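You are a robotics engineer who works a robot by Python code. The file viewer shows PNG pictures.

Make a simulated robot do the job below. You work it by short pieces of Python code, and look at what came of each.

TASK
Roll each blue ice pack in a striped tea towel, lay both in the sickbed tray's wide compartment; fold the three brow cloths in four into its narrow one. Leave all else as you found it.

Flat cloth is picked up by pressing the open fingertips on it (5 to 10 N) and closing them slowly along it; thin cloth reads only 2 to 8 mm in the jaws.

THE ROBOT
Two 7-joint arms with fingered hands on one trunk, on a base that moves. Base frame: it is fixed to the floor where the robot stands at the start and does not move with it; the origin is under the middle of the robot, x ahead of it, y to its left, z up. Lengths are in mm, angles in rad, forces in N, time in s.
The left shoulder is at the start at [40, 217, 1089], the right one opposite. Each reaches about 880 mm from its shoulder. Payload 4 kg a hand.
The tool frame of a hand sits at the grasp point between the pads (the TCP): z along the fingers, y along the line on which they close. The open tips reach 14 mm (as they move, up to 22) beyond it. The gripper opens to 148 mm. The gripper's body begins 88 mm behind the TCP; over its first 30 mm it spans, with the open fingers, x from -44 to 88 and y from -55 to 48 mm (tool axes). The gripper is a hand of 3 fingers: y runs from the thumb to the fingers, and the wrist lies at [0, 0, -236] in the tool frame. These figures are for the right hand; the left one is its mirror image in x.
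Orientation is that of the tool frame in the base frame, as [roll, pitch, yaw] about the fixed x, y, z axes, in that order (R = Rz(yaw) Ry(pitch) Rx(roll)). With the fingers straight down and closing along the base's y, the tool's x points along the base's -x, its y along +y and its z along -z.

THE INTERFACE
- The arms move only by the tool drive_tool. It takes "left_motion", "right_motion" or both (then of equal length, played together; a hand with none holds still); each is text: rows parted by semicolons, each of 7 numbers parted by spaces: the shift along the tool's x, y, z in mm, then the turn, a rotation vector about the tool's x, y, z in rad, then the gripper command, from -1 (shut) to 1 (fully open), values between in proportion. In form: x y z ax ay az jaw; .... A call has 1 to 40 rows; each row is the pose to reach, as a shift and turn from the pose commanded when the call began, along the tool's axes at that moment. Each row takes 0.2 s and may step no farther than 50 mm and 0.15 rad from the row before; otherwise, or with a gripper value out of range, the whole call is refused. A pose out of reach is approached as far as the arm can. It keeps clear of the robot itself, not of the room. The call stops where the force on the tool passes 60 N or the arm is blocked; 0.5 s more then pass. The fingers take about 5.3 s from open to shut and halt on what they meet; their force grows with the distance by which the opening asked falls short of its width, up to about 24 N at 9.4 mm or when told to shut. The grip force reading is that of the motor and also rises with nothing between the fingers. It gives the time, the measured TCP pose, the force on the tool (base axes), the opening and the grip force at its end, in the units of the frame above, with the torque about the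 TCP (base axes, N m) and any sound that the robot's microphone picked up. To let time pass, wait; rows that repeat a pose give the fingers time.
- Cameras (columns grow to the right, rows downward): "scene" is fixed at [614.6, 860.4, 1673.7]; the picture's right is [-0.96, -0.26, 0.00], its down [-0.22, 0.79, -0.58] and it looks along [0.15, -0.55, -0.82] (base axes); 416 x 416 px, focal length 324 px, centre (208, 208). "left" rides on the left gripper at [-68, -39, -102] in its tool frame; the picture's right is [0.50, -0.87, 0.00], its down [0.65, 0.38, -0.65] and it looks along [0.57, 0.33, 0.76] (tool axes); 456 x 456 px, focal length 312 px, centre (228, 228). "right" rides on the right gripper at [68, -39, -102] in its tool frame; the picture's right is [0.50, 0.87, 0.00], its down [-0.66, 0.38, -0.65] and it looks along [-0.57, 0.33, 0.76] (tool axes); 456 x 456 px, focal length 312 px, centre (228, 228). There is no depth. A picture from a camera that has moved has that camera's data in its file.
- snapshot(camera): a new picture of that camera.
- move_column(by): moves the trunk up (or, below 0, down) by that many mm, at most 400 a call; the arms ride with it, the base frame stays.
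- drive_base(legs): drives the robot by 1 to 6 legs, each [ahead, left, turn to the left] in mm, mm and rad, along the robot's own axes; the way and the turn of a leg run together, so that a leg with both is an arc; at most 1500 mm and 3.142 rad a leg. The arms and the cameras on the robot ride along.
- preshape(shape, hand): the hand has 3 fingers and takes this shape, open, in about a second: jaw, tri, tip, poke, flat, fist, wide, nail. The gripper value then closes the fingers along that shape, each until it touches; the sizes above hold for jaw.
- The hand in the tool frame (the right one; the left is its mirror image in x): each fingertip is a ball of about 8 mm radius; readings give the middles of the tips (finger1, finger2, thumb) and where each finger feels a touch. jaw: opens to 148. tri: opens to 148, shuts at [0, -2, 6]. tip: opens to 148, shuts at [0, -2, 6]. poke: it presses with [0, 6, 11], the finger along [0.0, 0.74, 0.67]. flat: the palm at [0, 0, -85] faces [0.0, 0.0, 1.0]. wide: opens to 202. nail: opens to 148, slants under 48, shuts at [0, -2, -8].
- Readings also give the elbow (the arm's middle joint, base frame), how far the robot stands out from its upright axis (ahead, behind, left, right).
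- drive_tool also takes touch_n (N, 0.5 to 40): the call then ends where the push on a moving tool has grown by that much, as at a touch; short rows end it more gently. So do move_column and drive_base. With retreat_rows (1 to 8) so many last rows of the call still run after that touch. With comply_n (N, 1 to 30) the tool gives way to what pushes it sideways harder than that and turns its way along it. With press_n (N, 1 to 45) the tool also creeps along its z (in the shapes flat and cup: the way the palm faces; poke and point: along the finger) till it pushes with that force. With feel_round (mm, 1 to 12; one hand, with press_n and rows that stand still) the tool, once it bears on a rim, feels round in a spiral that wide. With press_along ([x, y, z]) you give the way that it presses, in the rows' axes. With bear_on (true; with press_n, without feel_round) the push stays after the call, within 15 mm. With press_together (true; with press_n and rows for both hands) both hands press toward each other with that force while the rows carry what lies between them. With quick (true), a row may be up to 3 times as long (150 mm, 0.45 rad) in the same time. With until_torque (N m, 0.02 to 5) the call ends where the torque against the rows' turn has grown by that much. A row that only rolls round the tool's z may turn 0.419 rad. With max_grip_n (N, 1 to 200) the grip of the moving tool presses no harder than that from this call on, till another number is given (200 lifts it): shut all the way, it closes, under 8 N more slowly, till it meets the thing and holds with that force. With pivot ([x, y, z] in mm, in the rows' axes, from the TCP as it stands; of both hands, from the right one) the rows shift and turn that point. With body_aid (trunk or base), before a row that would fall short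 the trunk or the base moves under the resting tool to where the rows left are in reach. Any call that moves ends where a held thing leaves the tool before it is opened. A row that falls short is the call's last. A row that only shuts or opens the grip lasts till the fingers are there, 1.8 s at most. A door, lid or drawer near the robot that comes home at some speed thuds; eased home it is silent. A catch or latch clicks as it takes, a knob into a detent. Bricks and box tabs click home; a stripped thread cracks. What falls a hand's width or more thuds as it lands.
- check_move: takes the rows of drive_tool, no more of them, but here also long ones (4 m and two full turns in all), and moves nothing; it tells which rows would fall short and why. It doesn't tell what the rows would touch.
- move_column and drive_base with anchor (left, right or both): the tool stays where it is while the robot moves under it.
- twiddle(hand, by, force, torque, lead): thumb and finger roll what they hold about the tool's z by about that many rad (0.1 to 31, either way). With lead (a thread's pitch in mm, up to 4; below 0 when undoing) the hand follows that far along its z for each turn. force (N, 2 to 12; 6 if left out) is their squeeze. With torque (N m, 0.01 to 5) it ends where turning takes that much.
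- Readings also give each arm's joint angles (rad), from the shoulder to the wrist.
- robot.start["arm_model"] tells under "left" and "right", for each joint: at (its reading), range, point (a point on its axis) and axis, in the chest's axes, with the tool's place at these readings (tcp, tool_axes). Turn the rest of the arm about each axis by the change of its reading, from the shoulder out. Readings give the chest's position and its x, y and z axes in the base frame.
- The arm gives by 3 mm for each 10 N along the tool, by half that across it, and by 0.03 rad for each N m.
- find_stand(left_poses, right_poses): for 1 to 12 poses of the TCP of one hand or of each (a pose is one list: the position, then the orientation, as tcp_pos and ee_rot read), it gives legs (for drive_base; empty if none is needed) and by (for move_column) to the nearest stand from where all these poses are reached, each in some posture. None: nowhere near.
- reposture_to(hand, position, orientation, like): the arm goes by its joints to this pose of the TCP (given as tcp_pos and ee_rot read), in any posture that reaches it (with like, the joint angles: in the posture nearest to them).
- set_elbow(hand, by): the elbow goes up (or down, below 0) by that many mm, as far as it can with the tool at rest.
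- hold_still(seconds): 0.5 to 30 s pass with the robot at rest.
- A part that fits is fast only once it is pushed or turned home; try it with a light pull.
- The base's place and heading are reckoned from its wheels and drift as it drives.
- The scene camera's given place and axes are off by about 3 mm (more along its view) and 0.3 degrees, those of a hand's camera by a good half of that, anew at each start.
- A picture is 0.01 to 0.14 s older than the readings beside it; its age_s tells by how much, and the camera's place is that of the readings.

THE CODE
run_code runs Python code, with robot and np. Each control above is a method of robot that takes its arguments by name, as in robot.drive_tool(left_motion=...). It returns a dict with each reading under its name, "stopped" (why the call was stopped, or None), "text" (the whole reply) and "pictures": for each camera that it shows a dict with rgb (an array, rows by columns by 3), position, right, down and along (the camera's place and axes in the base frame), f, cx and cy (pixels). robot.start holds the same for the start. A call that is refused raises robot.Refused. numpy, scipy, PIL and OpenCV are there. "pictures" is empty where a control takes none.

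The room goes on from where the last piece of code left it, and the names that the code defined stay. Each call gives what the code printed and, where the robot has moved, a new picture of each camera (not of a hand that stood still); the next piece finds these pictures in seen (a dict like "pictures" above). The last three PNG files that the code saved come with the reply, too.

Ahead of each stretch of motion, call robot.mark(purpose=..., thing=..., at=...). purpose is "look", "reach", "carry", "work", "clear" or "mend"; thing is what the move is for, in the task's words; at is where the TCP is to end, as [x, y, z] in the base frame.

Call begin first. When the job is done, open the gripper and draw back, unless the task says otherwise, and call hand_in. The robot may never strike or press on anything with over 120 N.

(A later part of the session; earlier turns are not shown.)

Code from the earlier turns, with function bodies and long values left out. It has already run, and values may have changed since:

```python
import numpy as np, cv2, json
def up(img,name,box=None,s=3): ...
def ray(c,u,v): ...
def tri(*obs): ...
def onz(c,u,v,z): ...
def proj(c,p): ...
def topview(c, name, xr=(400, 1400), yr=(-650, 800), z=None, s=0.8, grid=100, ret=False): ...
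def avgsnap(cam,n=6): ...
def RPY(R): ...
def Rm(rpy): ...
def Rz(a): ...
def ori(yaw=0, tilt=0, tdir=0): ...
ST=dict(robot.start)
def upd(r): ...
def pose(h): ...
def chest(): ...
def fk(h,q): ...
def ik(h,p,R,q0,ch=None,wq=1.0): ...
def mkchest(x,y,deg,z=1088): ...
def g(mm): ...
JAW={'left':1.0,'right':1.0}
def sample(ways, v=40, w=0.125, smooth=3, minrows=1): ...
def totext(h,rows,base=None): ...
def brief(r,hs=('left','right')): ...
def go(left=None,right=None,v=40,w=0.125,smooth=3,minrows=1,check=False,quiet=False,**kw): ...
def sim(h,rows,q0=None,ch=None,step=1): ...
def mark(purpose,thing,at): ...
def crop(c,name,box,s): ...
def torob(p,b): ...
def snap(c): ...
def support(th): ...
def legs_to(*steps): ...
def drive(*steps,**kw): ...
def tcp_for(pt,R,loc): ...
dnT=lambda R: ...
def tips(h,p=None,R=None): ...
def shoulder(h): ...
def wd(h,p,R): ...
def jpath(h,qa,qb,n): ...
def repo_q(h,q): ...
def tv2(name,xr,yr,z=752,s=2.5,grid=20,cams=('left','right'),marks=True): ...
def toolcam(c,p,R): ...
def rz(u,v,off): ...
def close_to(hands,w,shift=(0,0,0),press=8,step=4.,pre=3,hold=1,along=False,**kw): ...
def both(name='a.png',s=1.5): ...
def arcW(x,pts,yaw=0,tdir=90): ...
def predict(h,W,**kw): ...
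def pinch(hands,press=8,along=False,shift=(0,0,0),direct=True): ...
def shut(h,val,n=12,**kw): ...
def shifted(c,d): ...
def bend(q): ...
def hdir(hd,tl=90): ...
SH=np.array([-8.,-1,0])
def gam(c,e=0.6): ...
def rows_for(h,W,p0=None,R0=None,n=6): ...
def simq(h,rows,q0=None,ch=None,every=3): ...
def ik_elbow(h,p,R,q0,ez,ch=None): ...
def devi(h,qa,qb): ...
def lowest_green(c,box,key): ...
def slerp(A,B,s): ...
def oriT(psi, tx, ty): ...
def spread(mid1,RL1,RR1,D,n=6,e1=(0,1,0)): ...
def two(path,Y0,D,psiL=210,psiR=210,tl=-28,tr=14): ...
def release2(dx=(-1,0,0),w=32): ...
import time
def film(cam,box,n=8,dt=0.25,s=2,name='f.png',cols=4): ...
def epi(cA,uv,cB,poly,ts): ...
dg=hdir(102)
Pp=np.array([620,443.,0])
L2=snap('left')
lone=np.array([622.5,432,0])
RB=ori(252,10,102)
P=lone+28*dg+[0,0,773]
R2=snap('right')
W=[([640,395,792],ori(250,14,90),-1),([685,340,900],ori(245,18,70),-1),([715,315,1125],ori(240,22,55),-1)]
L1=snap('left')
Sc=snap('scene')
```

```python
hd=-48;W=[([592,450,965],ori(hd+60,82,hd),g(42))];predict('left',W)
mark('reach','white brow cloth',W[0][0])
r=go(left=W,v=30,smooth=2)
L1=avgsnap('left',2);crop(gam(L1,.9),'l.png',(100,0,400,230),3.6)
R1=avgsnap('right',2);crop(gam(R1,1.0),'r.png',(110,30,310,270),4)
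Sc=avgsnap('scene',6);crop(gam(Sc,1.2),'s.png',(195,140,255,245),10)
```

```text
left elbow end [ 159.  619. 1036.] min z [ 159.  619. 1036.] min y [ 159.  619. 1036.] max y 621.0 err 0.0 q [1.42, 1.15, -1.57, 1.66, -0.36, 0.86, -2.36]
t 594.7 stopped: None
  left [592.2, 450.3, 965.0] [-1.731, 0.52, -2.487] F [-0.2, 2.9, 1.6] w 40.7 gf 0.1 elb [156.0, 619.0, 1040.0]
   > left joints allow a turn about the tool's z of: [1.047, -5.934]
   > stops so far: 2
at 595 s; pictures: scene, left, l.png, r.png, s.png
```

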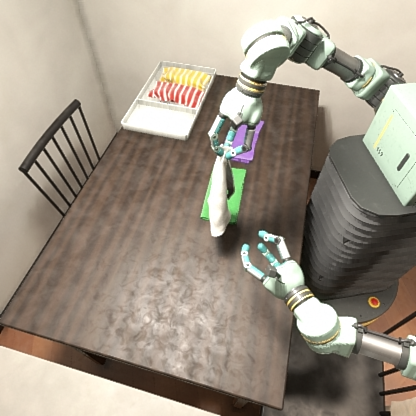

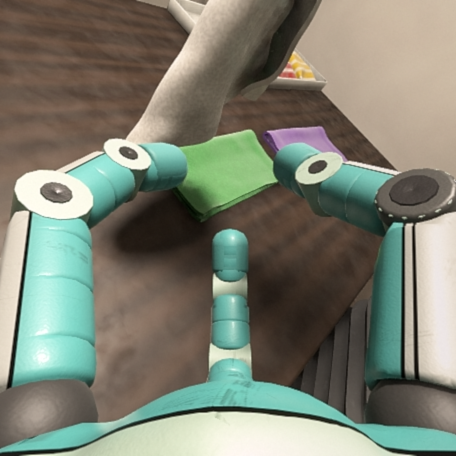

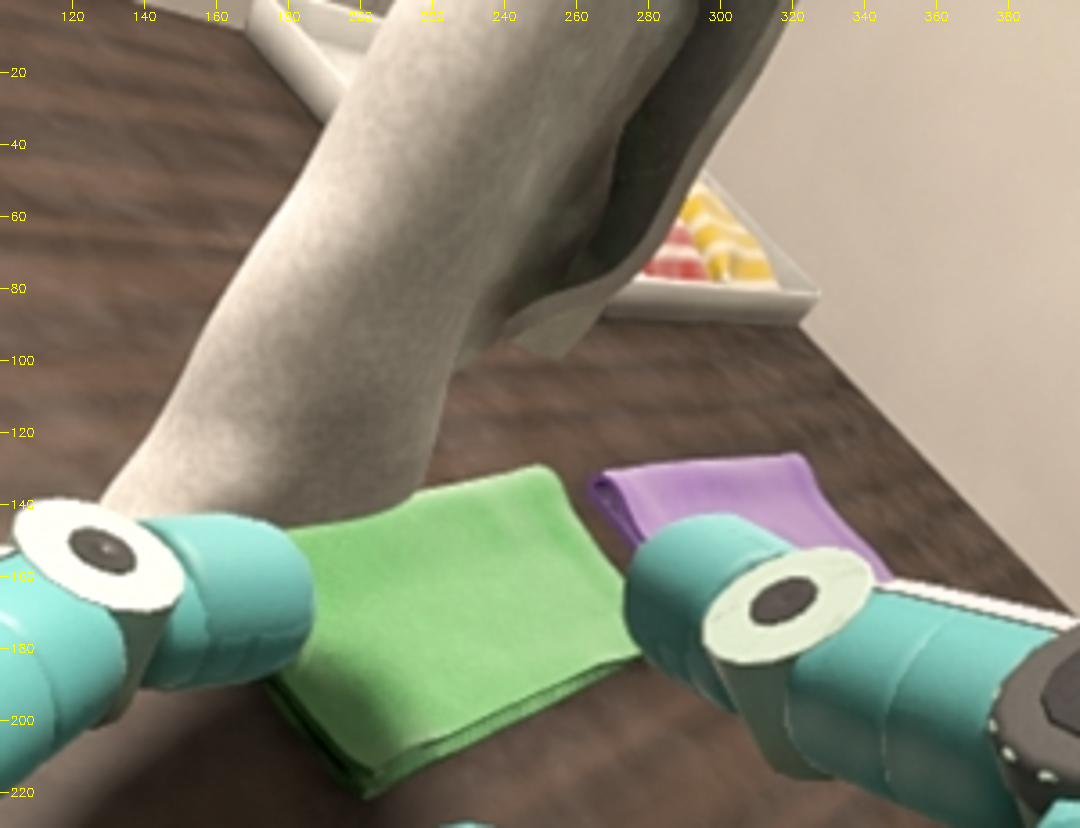

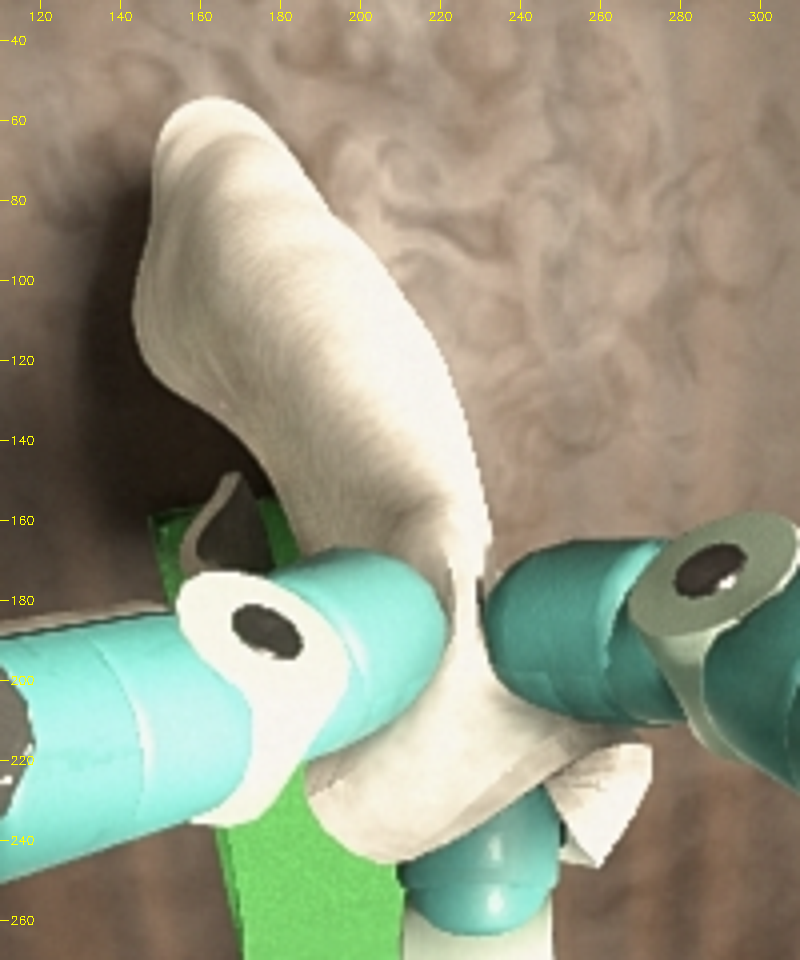

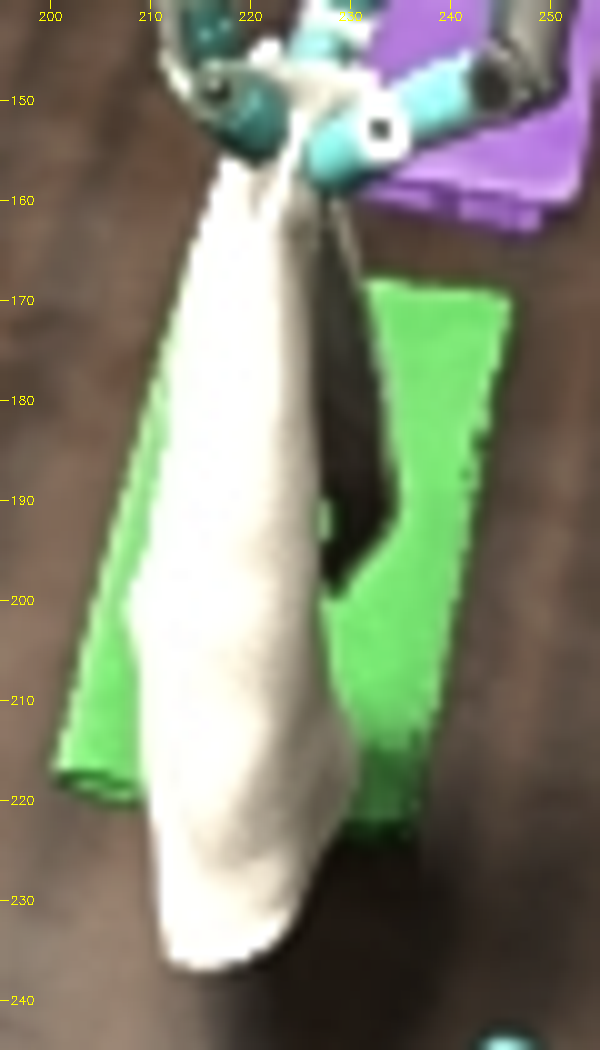

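```python
Ss=shifted(Sc,SH);pR,RR=pose('right');c4=np.array([-2,4])
K=tri((L1,241-2,93+4),(R1,168,148));print(K,np.round(proj(Ss,K[0]),1),np.linalg.norm(K[0]-pR))
print('rim knee',tri((L1,276-2,72+4),(R1,156,170)),tri((L1,276-2,72+4),(Ss,234.5,191)))
print('low pt',tri((L1,255-2,99+4),(R1,178,178)))
print('tube side',tri((L1,218-2,135+4),(R1,144,112)),tri((R1,144,112),(Ss,230.5,216)))
print('tube',tri((R1,162,55),(Ss,215,237)))
crop(gam(L1,.6),'l.png',(210,20,320,120),9)
crop(gam(R1,.7),'r.png',(140,120,210,190),10)
```

```text
(array([696.7, 313.1, 935.6]), [0.1, 0.1]) [228.3 198.9] 190.36493899875578
rim knee (array([684.9, 300.3, 964.9]), [1.7, 1.7]) (array([683.2, 305.5, 966.6]), [0.9, 0.9])
low pt (array([702.1, 280.1, 925.9]), [1.9, 1.9])
tube side (array([677.2, 344.3, 910.6]), [1.1, 1.1]) (array([679.3, 344.8, 900.7]), [1.5, 1.5])
tube (array([707.4, 399.3, 857.7]), [4.3, 4.3])
at 595 s; pictures: l.png, r.png
```

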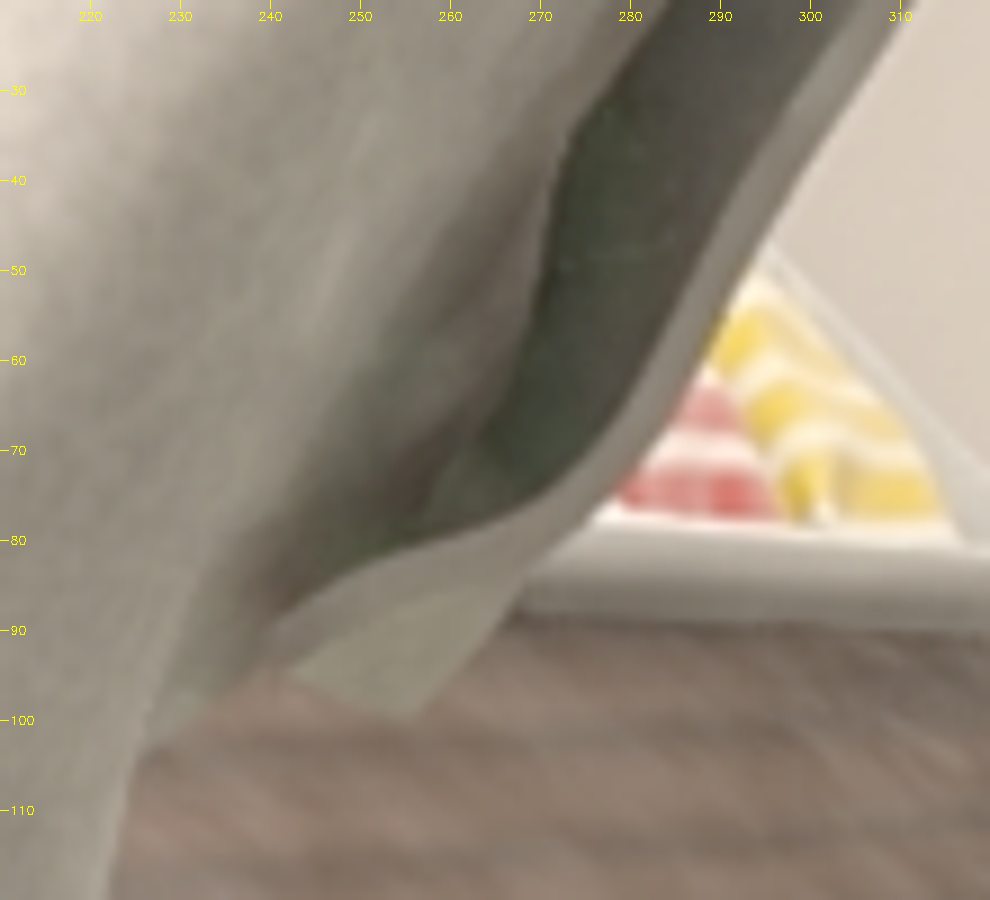

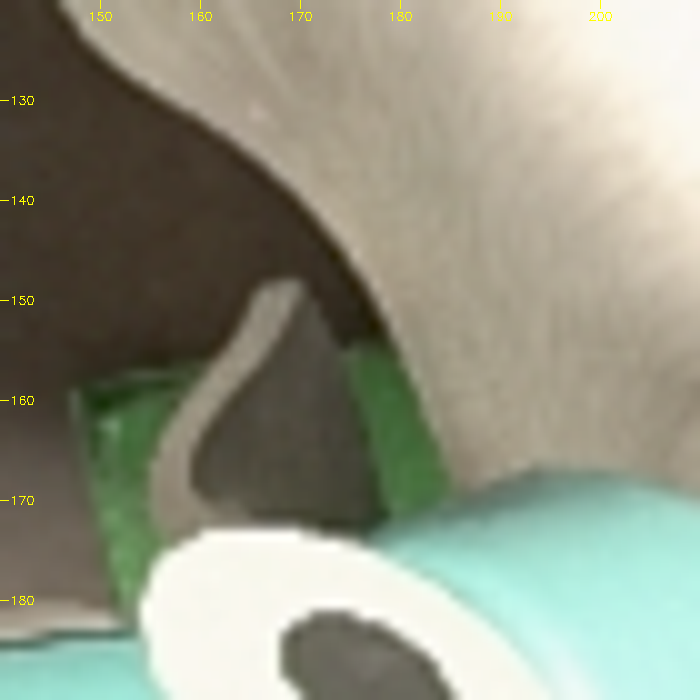

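```python
for uv in ((259.5,246),(272,217),(272,225),(248,226)):
    o,d_=ray(R1,*uv);print(uv)
    for t in (150,200,250,300,330,360):
        q=o+t*d_;print('  ',t,q.round(),round(np.linalg.norm(q-pR)),np.round(proj(Ss,q),1),np.round(proj(L1,q)))
crop(gam(R1,1.3),'r.png',(225,195,295,265),12)
```

```text
(259.5, 246)
   150 [ 729.  292. 1116.] 31 [221.  145.1] [ 398. -220.]
   200 [ 743.  269. 1073.] 76 [217.4 150.2] [ 339. -113.]
   250 [ 757.  246. 1031.] 125 [214.1 154.7] [302. -45.]
   300 [771. 224. 988.] 175 [211.3 158.8] [276.   3.]
   330 [779. 210. 963.] 205 [209.7 161. ] [263.  25.]
   360 [788. 197. 937.] 234 [208.2 163.1] [253.  44.]
(272, 217)
   150 [ 737.  304. 1112.] 29 [216.8 149.2] [ 376. -234.]
   200 [ 753.  286. 1069.] 75 [212.  155.3] [ 315. -125.]
   250 [ 769.  268. 1025.] 124 [207.8 160.8] [276. -54.]
   300 [786. 249. 981.] 174 [204.1 165.7] [248.  -5.]
   330 [795. 238. 955.] 204 [202.  168.4] [235.  18.]
   360 [805. 227. 929.] 234 [200. 171.] [224.  37.]
(272, 225)
   150 [ 736.  301. 1114.] 30 [217.3 147.8] [ 381. -232.]
   200 [ 752.  281. 1070.] 76 [212.7 153.6] [ 321. -124.]
   250 [ 769.  262. 1027.] 125 [208.7 158.8] [282. -55.]
   300 [785. 242. 984.] 174 [205.  163.4] [254.  -6.]
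   330 [794. 231. 958.] 204 [203.  165.9] [242.  17.]
   360 [804. 219. 932.] 234 [201.1 168.3] [231.  36.]
(248, 226)
   150 [ 725.  300. 1110.] 25 [221.7 149.5] [ 390. -212.]
   200 [ 738.  281. 1066.] 73 [218.2 155.7] [ 330. -104.]
   250 [ 750.  261. 1022.] 123 [215.1 161.2] [292. -34.]
   300 [763. 241. 977.] 173 [212.4 166.2] [265.  15.]
   330 [770. 229. 951.] 203 [210.9 168.9] [252.  38.]
   360 [778. 218. 924.] 233 [209.5 171.5] [242.  58.]
at 595 s; pictures: r.png
```

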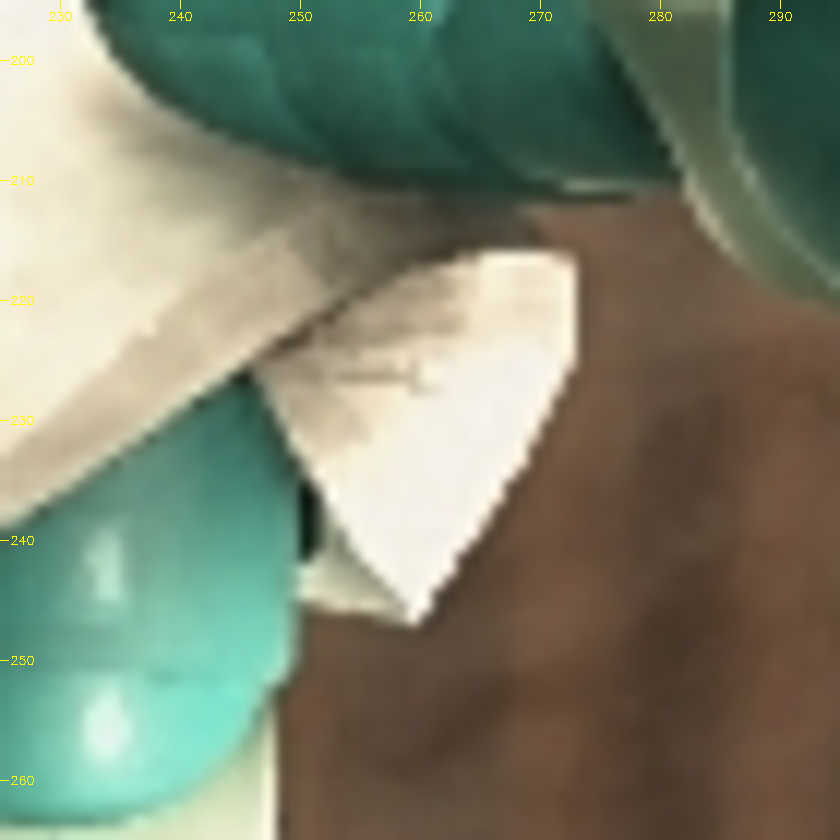

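```python
W=[([715,310,1125],ori(105,20,40),-1)];predict('right',W)
mark('work','white brow cloth',W[0][0])
r=go(right=W,v=30,w=0.125,smooth=5)
time.sleep(2)
L1=avgsnap('left',2);crop(gam(L1,.8),'l.png',(100,0,400,230),3.6)
R1=avgsnap('right',2)
Sc=avgsnap('scene',6);crop(gam(Sc,1.2),'s.png',(190,140,260,245),10)
```

```text
right elbow end [ 600.   13. 1224.] min z [ 600.   13. 1224.] min y [ 602.   -8. 1239.] max y 13.0 err 0.0 q [2.01, 0.03, -1.35, 0.97, -2.31, 2.16, 0.39]
t 600.4 stopped: None
  right [715.8, 310.1, 1125.2] [-2.822, 0.148, -1.286] F [-0.9, -1.2, -0.4] w 13.9 gf 14.2 elb [601.0, 7.0, 1225.0]
   > right joints allow a turn about the tool's z of: [2.793, -3.491]
   > stops so far: 2
at 603 s; pictures: scene, right, l.png, s.png
```

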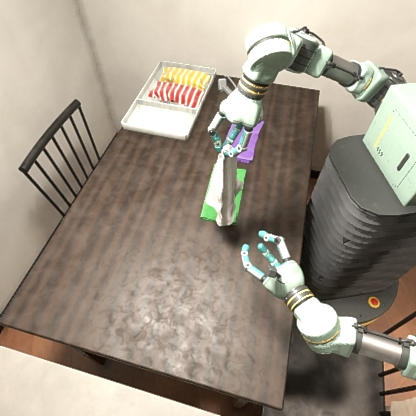

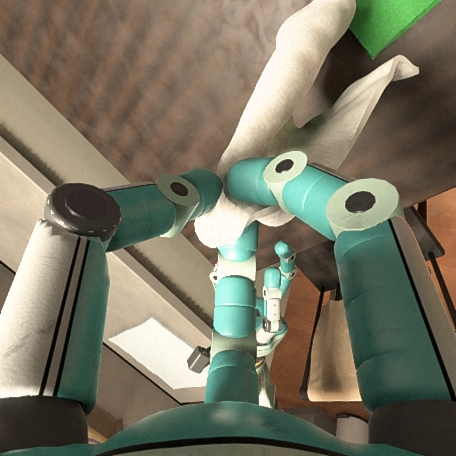

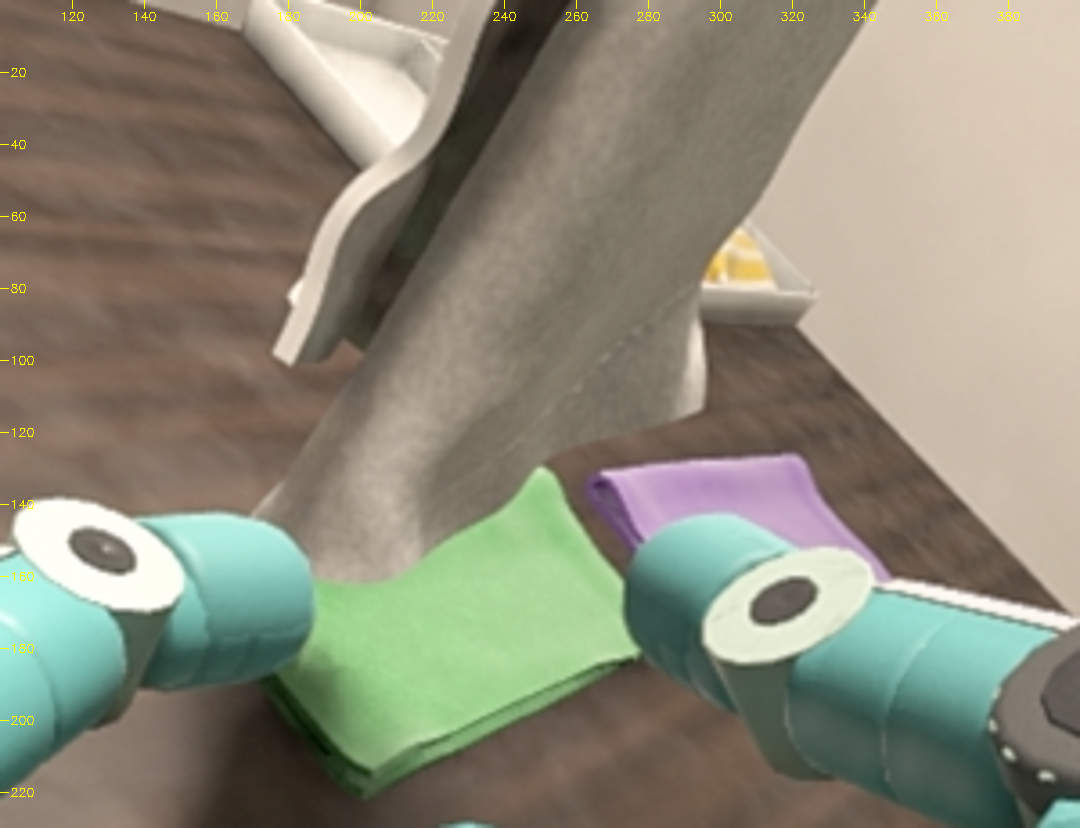

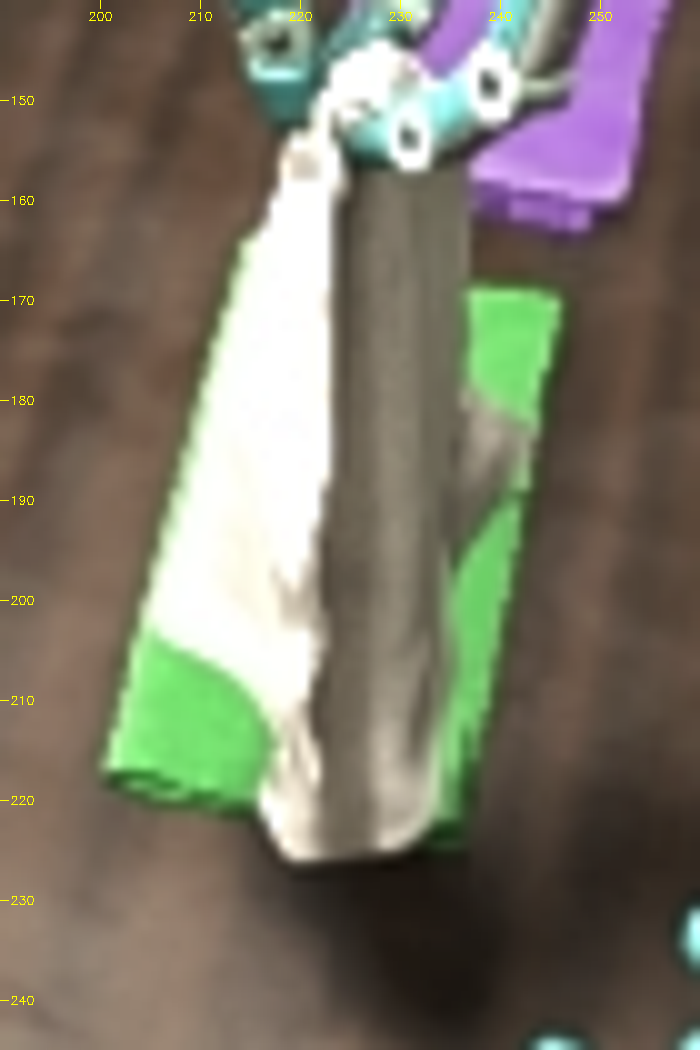

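```python
Ss=shifted(Sc,SH);pR,RR=pose('right')
o,d_=ray(L1,179-2,100+4)
for t in range(230,330,15):
    q=o+t*d_;print(t,q.round(),round(np.linalg.norm(q-pR)),np.round(proj(Ss,q),1),np.round(proj(R1,q)))
print('wing far',tri((L1,180-2,83+4),(Ss,205,204)))
print('tube bottom',tri((L1,200-2,161+4),(Ss,225,226)))
print('Kwing',tri((L1,295-2,113+4),(R1,418,72)),tri((R1,418,72),(Ss,243,184)),tri((L1,296-2,90+4),(R1,402,56)))
crop(gam(R1,.9),'r.png',(200,0,440,200),4.5)
crop(gam(Sc,2.5),'s.png',(198,185,248,232),18)
```

```text
230 [689. 390. 936.] 208 [224.5 221.5] [255. 161.]
245 [697. 380. 928.] 210 [222.3 219.3] [258. 147.]
260 [706. 370. 921.] 213 [220.1 217.1] [262. 132.]
275 [714. 360. 914.] 217 [218. 215.] [266. 117.]
290 [723. 350. 907.] 222 [215.9 212.9] [270. 101.]
305 [731. 340. 900.] 228 [214.  210.9] [274.  85.]
320 [740. 329. 892.] 235 [212.  208.9] [279.  69.]
wing far (array([762.8, 315.3, 893.3]), [3.0, 3.0])
tube bottom (array([682.7, 357. , 878. ]), [12.4, 12.4])
Kwing (array([671.6, 238.8, 931.2]), [2.6, 2.6]) (array([667.9, 238.2, 923.7]), [0.7, 0.7]) (array([688.8, 240.2, 946.7]), [0.6, 0.6])
at 603 s; pictures: r.png, s.png
```

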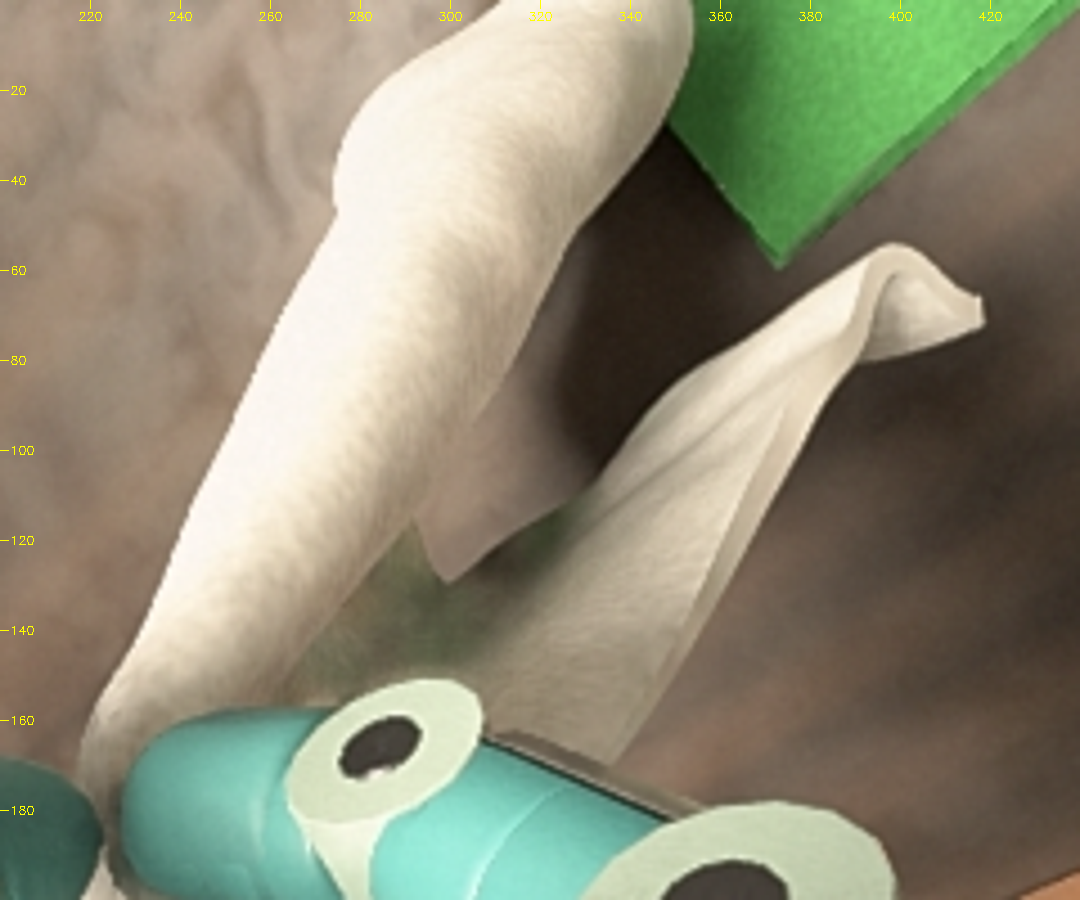

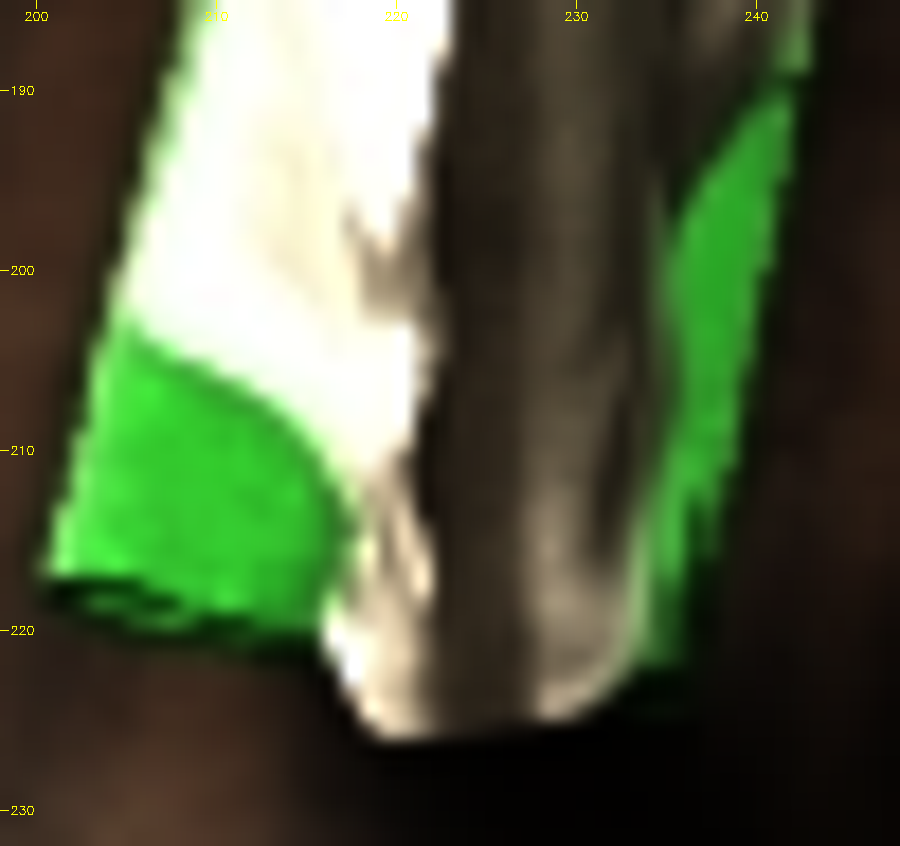

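```python
G=np.array([716,361,931.]);hd,tl=-52,78;RG=ori(hd+60,tl,hd);d=hdir(hd,tl)
predict('left',[(G-58*d,RG,g(36)),(G,RG,g(36))])
mark('reach','white brow cloth',G)
r=go(left=[(G-60*d,RG,g(36))],v=28,smooth=2)
L2=avgsnap('left',2);crop(gam(L2,.8),'l.png',(100,0,380,260),4);print(np.round(proj(L2,[706,370,921])))
```

```text
left elbow end [ 301.  578. 1027.] min z [ 301.  578. 1027.] min y [ 301.  578. 1027.] max y 618.0 err 0.0 q [1.46, 0.74, -1.65, 1.4, -0.39, 0.77, -2.29]
t 604.4 stopped: None
  left [680.1, 407.1, 943.0] [-1.815, 0.515, -2.595] F [-0.2, 2.9, 1.9] w 35.2 gf 0.0 elb [257.0, 597.0, 1035.0]
   > left joints allow a turn about the tool's z of: [1.047, -5.934]
   > stops so far: 2
[221. 173.]
at 604 s; pictures: scene, left, l.png
```

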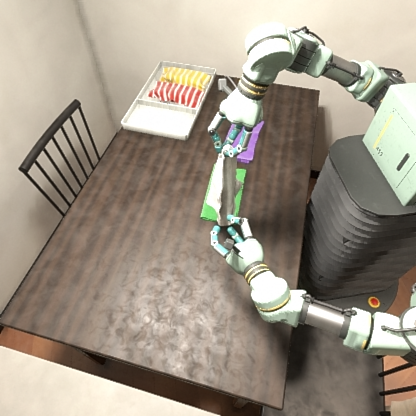

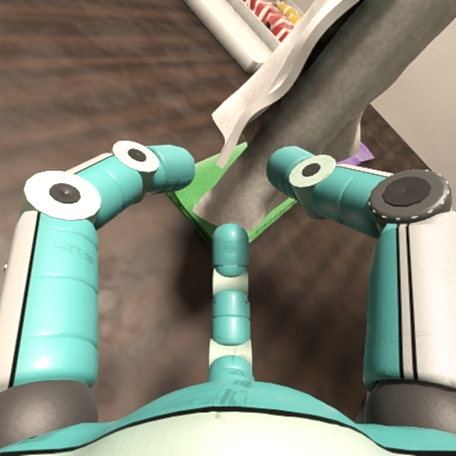

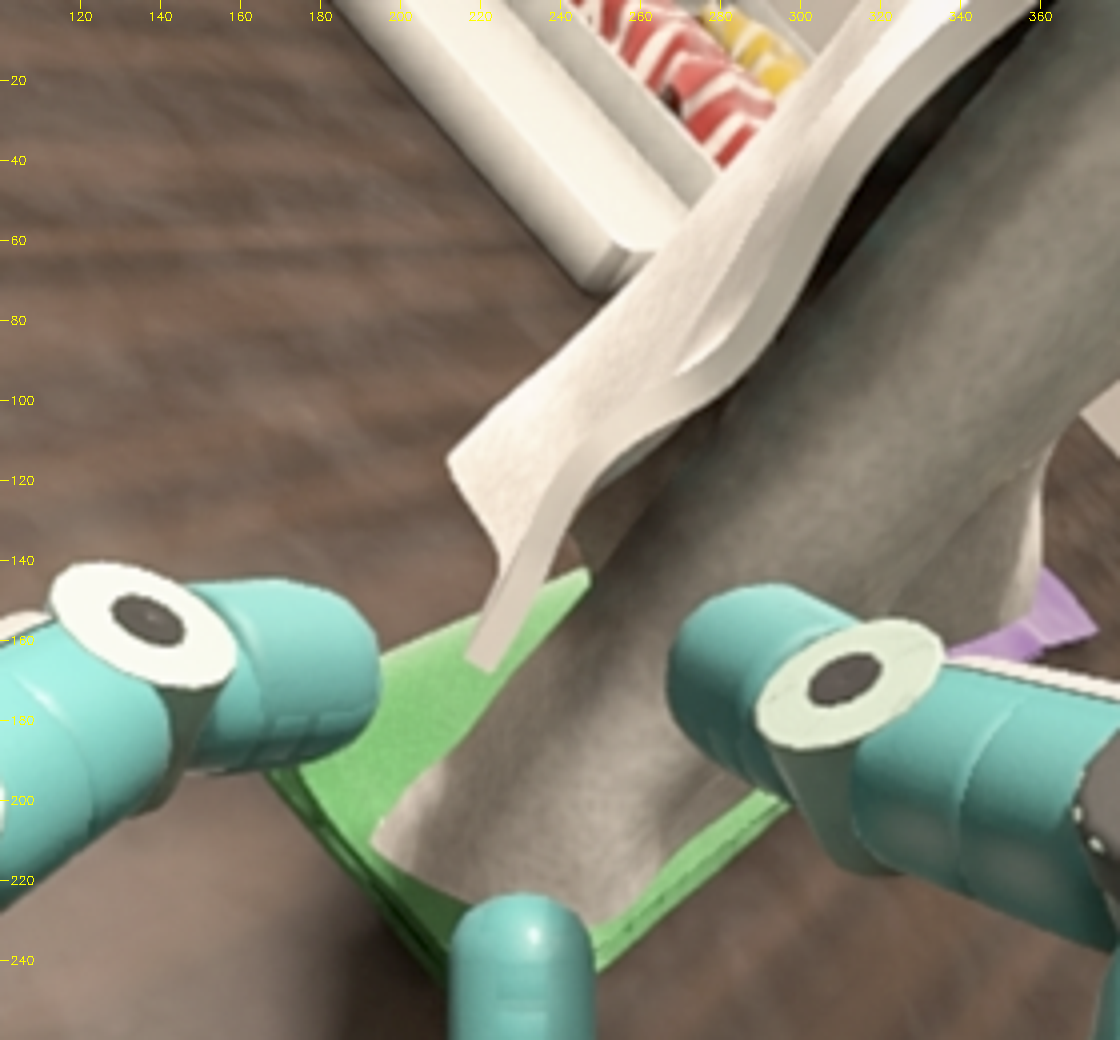

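```python
p,R=pose('left')
for n,a,b in (('K',(178.5,100),(219.5,166)),('rim knee',(199,53),(246,113)),('rim knee2',(218,35),(284,90)),('far',(180,83),(212,115))):
    q=tri((L1,*a),(L2,*b));print(n,q,(R.T@(q[0]-p)).round(1))
for uv in ((200,100),(210,82),(190,118)):
    q=epi(L1,uv,L2,[(193,212),(215,185),(247,143),(283,100),(320,50)],np.arange(150,400,.5));print('tube sil',q,(R.T@(q[0]-p)).round(1))
print(ST['left_fingertips'])
```

```text
K (array([710.5, 365.6, 920.6]), [0.9, 0.9]) [ 7.2  8.6 55. ]
rim knee (array([716.7, 361.1, 954.7]), [2.9, 2.9]) [-12.2 -20.5  55. ]
rim knee2 (array([709.8, 358. , 973.8]), [1.3, 1.3]) [-15.  -40.   49.2]
far (array([762.6, 310.6, 898.6]), [0.8, 0.8]) [  4.2  16.9 133.4]
tube sil (array([719.9, 328. , 913.3]), np.float64(0.0)) [20.8  0.3 91. ]
tube sil (array([719.1, 328.3, 932.2]), np.float64(0.0)) [ 12.  -15.7  86.4]
tube sil (array([719.4, 329.3, 893.6]), np.float64(0.0)) [30.3 17.4 93.9]
[[-22.5, 13.2, 6.9], [22.3, 13.1, 6.3], [0.0, -26.6, 5.6]]
at 604 s; pictures: none, as the robot has not moved
```

```python
G=p+R@np.array([-3,-1.5,66.5])
mark('reach','white brow cloth',G)
r=go(left=[(G,R,g(34))],v=20,smooth=2)
r=shut('left',-1,n=5,max_grip_n=14)
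L3=snap('left');crop(gam(L3,.8),'l.png',(100,40,380,300),4)
R3=snap('right');crop(gam(R3,1.2),'r.png',(150,100,350,300),4)
```

```text
t 605.8 stopped: None
  left [722.1, 356.6, 932.0] [-1.815, 0.515, -2.595] F [-0.2, 2.4, 1.7] w 33.7 gf 0.1 elb [302.0, 576.0, 1029.0]
   > left joints allow a turn about the tool's z of: [1.047, -6.109]
   > stops so far: 2
t 608.0 stopped: None
  left [721.9, 356.6, 931.9] [-1.815, 0.515, -2.595] F [-0.2, 2.3, 2.2] w 14.3 gf 14.2 elb [302.0, 576.0, 1029.0]
   > left joints allow a turn about the tool's z of: [1.047, -6.109]
   > stops so far: 2
[[-8.9, 3.2, 3.2], [7.8, 3.2, 2.6], [0.1, -11.7, 4.3]]
at 608 s; pictures: scene, left, l.png, r.png
```

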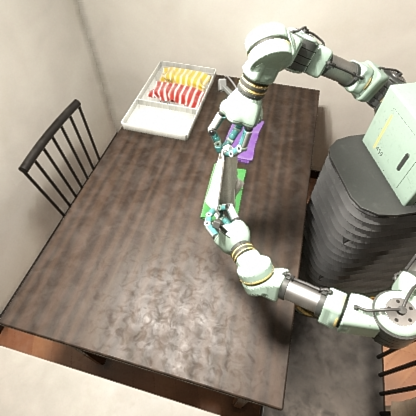

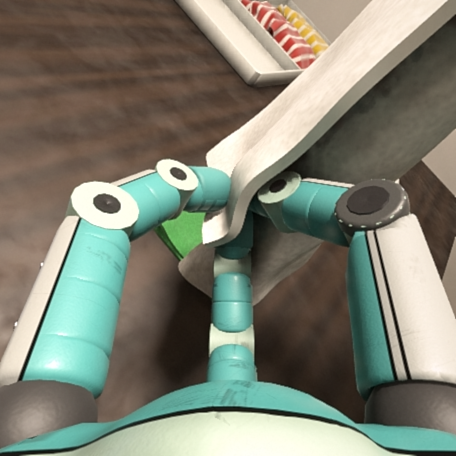

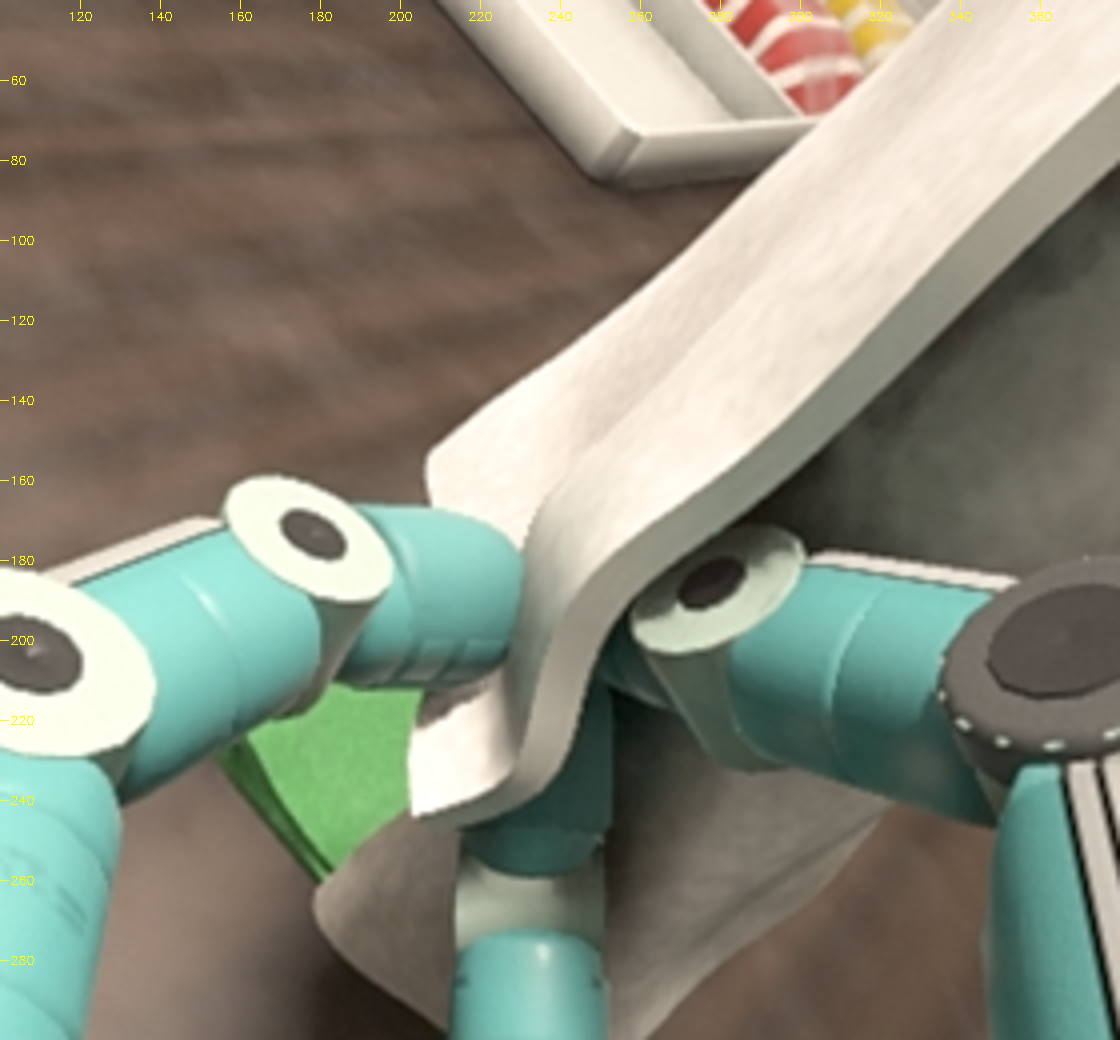

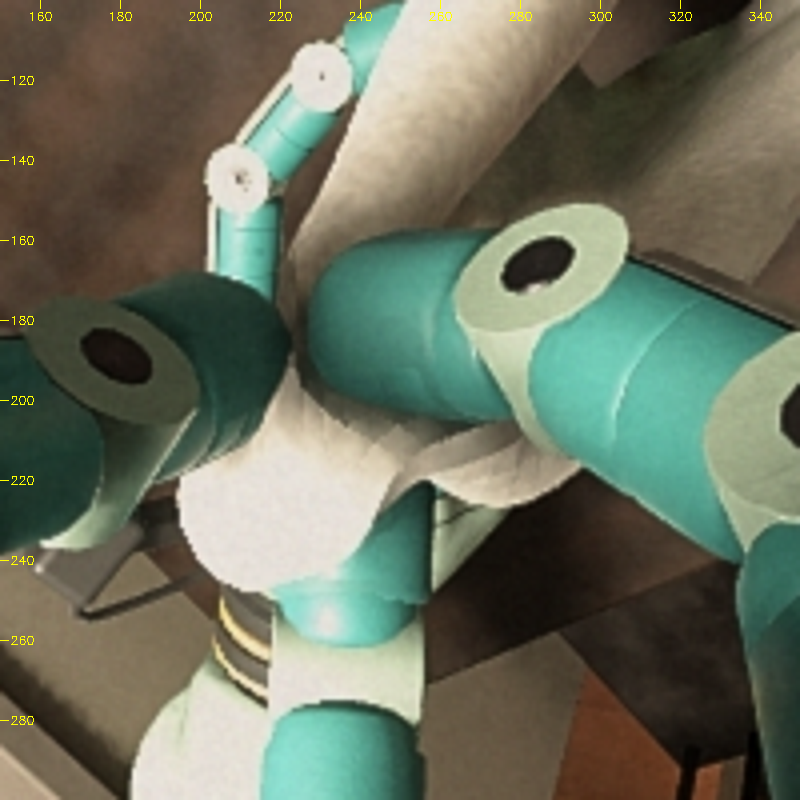

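```python
pL,RL=pose('left');pR,RR=pose('right');print(np.linalg.norm(pL-pR))
hd=76;RRl=ori(hd+120,70,hd);RLh=ori(-30,18,-20)
e1=np.array([0.1,0.42,0.9]);e1/=np.linalg.norm(e1)
def swap(mid1,RL1,RR1,D,e1,n=8):
    m0=(pL+pR)/2;e0=(pL-pR);d0=np.linalg.norm(e0);e0=e0/d0;WL=[];WR=[]
    a0=np.arctan2(e0[2],e0[1]);a1=np.arctan2(e1[2],e1[1])
    for s in np.linspace(0,1,n+1)[1:]:
        a=a0+(a1-a0)*s;e=np.array([e0[0]+(e1[0]-e0[0])*s,np.cos(a),np.sin(a)]);e/=np.linalg.norm(e)
        m=m0+(np.array(mid1)-m0)*s+[0,0,18*np.sin(np.pi*s)];dd=d0+(D-d0)*s-8*np.sin(np.pi*s)
        WL.append((m+e*dd/2,slerp(RL,RL1,min(1,s*1.3)),-1));WR.append((m-e*dd/2,slerp(RR,RR1,s),-1))
    return WL,WR
WL,WR=swap([730,300,1040],RLh,RRl,192,e1)
print('L');simq('left',rows_for('left',WL),every=3);print('R');q=simq('right',rows_for('right',WR+[(WR[-1][0]-90*hdir(hd,70),RRl),([735,300,910],ori(hd+120,74,hd))]),every=3)
```

```text
198.71049292878322
L
[723.0, 368.0, 943.0] err 0.0 [1.56, 0.72, -1.71, 1.35, -0.48, 0.83, -2.24] elbow [311.0, 574.0, 1053.0]
[726.0, 397.0, 981.0] err 0.0 [1.81, 0.63, -1.89, 1.2, -0.71, 1.08, -2.24] elbow [331.0, 555.0, 1127.0]
[729.0, 409.0, 1027.0] err 0.0 [2.01, 0.49, -2.03, 1.04, -0.9, 1.32, -2.32] elbow [354.0, 516.0, 1192.0]
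[733.0, 404.0, 1072.0] err 0.0 [2.15, 0.3, -2.15, 0.89, -1.06, 1.54, -2.44] elbow [377.0, 459.0, 1242.0]
[736.0, 379.0, 1106.0] err 0.0 [2.23, 0.14, -2.23, 0.8, -1.16, 1.67, -2.53] elbow [394.0, 403.0, 1271.0]
[740.0, 340.0, 1127.0] err 0.0 [2.26, 0.06, -2.22, 0.75, -1.15, 1.73, -2.52] elbow [401.0, 374.0, 1281.0]
R
[716.0, 294.0, 1123.0] err 0.0 [1.98, 0.12, -1.31, 1.16, -2.34, 2.13, 0.42] elbow [619.0, -17.0, 1215.0]
[717.0, 253.0, 1107.0] err 0.0 [1.89, 0.34, -1.24, 1.61, -2.39, 1.99, 0.42] elbow [653.0, -92.0, 1181.0]
[718.0, 229.0, 1074.0] err 0.0 [1.74, 0.52, -1.19, 1.91, -2.46, 1.79, 0.36] elbow [670.0, -150.0, 1129.0]
[719.0, 221.0, 1033.0] err 0.0 [1.55, 0.65, -1.16, 2.09, -2.53, 1.52, 0.25] elbow [672.0, -197.0, 1068.0]
[720.0, 233.0, 990.0] err 0.0 [1.36, 0.72, -1.16, 2.12, -2.56, 1.16, 0.07] elbow [663.0, -224.0, 1011.0]
[720.0, 260.0, 953.0] err 0.0 [1.24, 0.73, -1.21, 2.01, -2.43, 0.75, -0.2] elbow [655.0, -229.0, 977.0]
[709.0, 208.0, 966.0] err 0.0 [1.22, 0.88, -1.17, 2.14, -2.38, 0.73, -0.2] elbow [639.0, -281.0, 985.0]
[735.0, 300.0, 910.0] err 0.0 [1.11, 0.62, -1.2, 1.85, -2.52, 0.6, -0.21] elbow [649.0, -194.0, 933.0]
at 608 s; pictures: none, as the robot has not moved
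```

```python
mark('work','white brow cloth',WR[-1][0])
r=go(left=WL,right=WR,v=36,w=0.14)
if not r['stopped']:
    mark('clear','white brow cloth',WR[-1][0]-95*hdir(hd,75))
    txt='; '.join('0 0 0 0 0 0 %.3f'%g(w) for w in (28,44,44))
    r=upd(robot.drive_tool(right_motion=txt));JAW['right']=g(44)
    r=go(right=[(WR[-1][0]-95*hdir(hd,88),ori(hd+120,73,hd),g(44))],v=32,smooth=2)
time.sleep(2)
R1=avgsnap('right',2);crop(gam(R1,.8),'r.png',(60,0,400,260),3.2)
L1=avgsnap('left',2)
Sc=avgsnap('scene',4);crop(gam(Sc,1.2),'s.png',(180,140,270,255),9)
```

```text
t 611.7 stopped: None
  left [741.2, 338.6, 1126.1] [3.086, 0.304, 2.608] F [-0.6, 0.0, -5.0] w 13.6 gf 14.5 elb [398.0, 374.0, 1282.0]
  right [721.5, 257.9, 955.4] [-1.962, -0.487, -0.052] F [1.0, -0.5, 8.1] w 14.1 gf 13.6 elb [651.0, -230.0, 970.0]
   > left joints allow a turn about the tool's z of: [0.524, -5.585]
   > right joints allow a turn about the tool's z of: [4.189, -3.665]
   > stops so far: 2
t 616.1 stopped: None
  right [697.1, 167.9, 954.4] [-1.915, -0.501, -0.075] F [0.1, -1.3, 2.8] w 44.0 gf 0.0 elb [612.0, -323.0, 970.0]
   > right joints allow a turn about the tool's z of: [4.538, -3.491]
   > stops so far: 2
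at 619 s; pictures: scene, right, left, r.png, s.png
```

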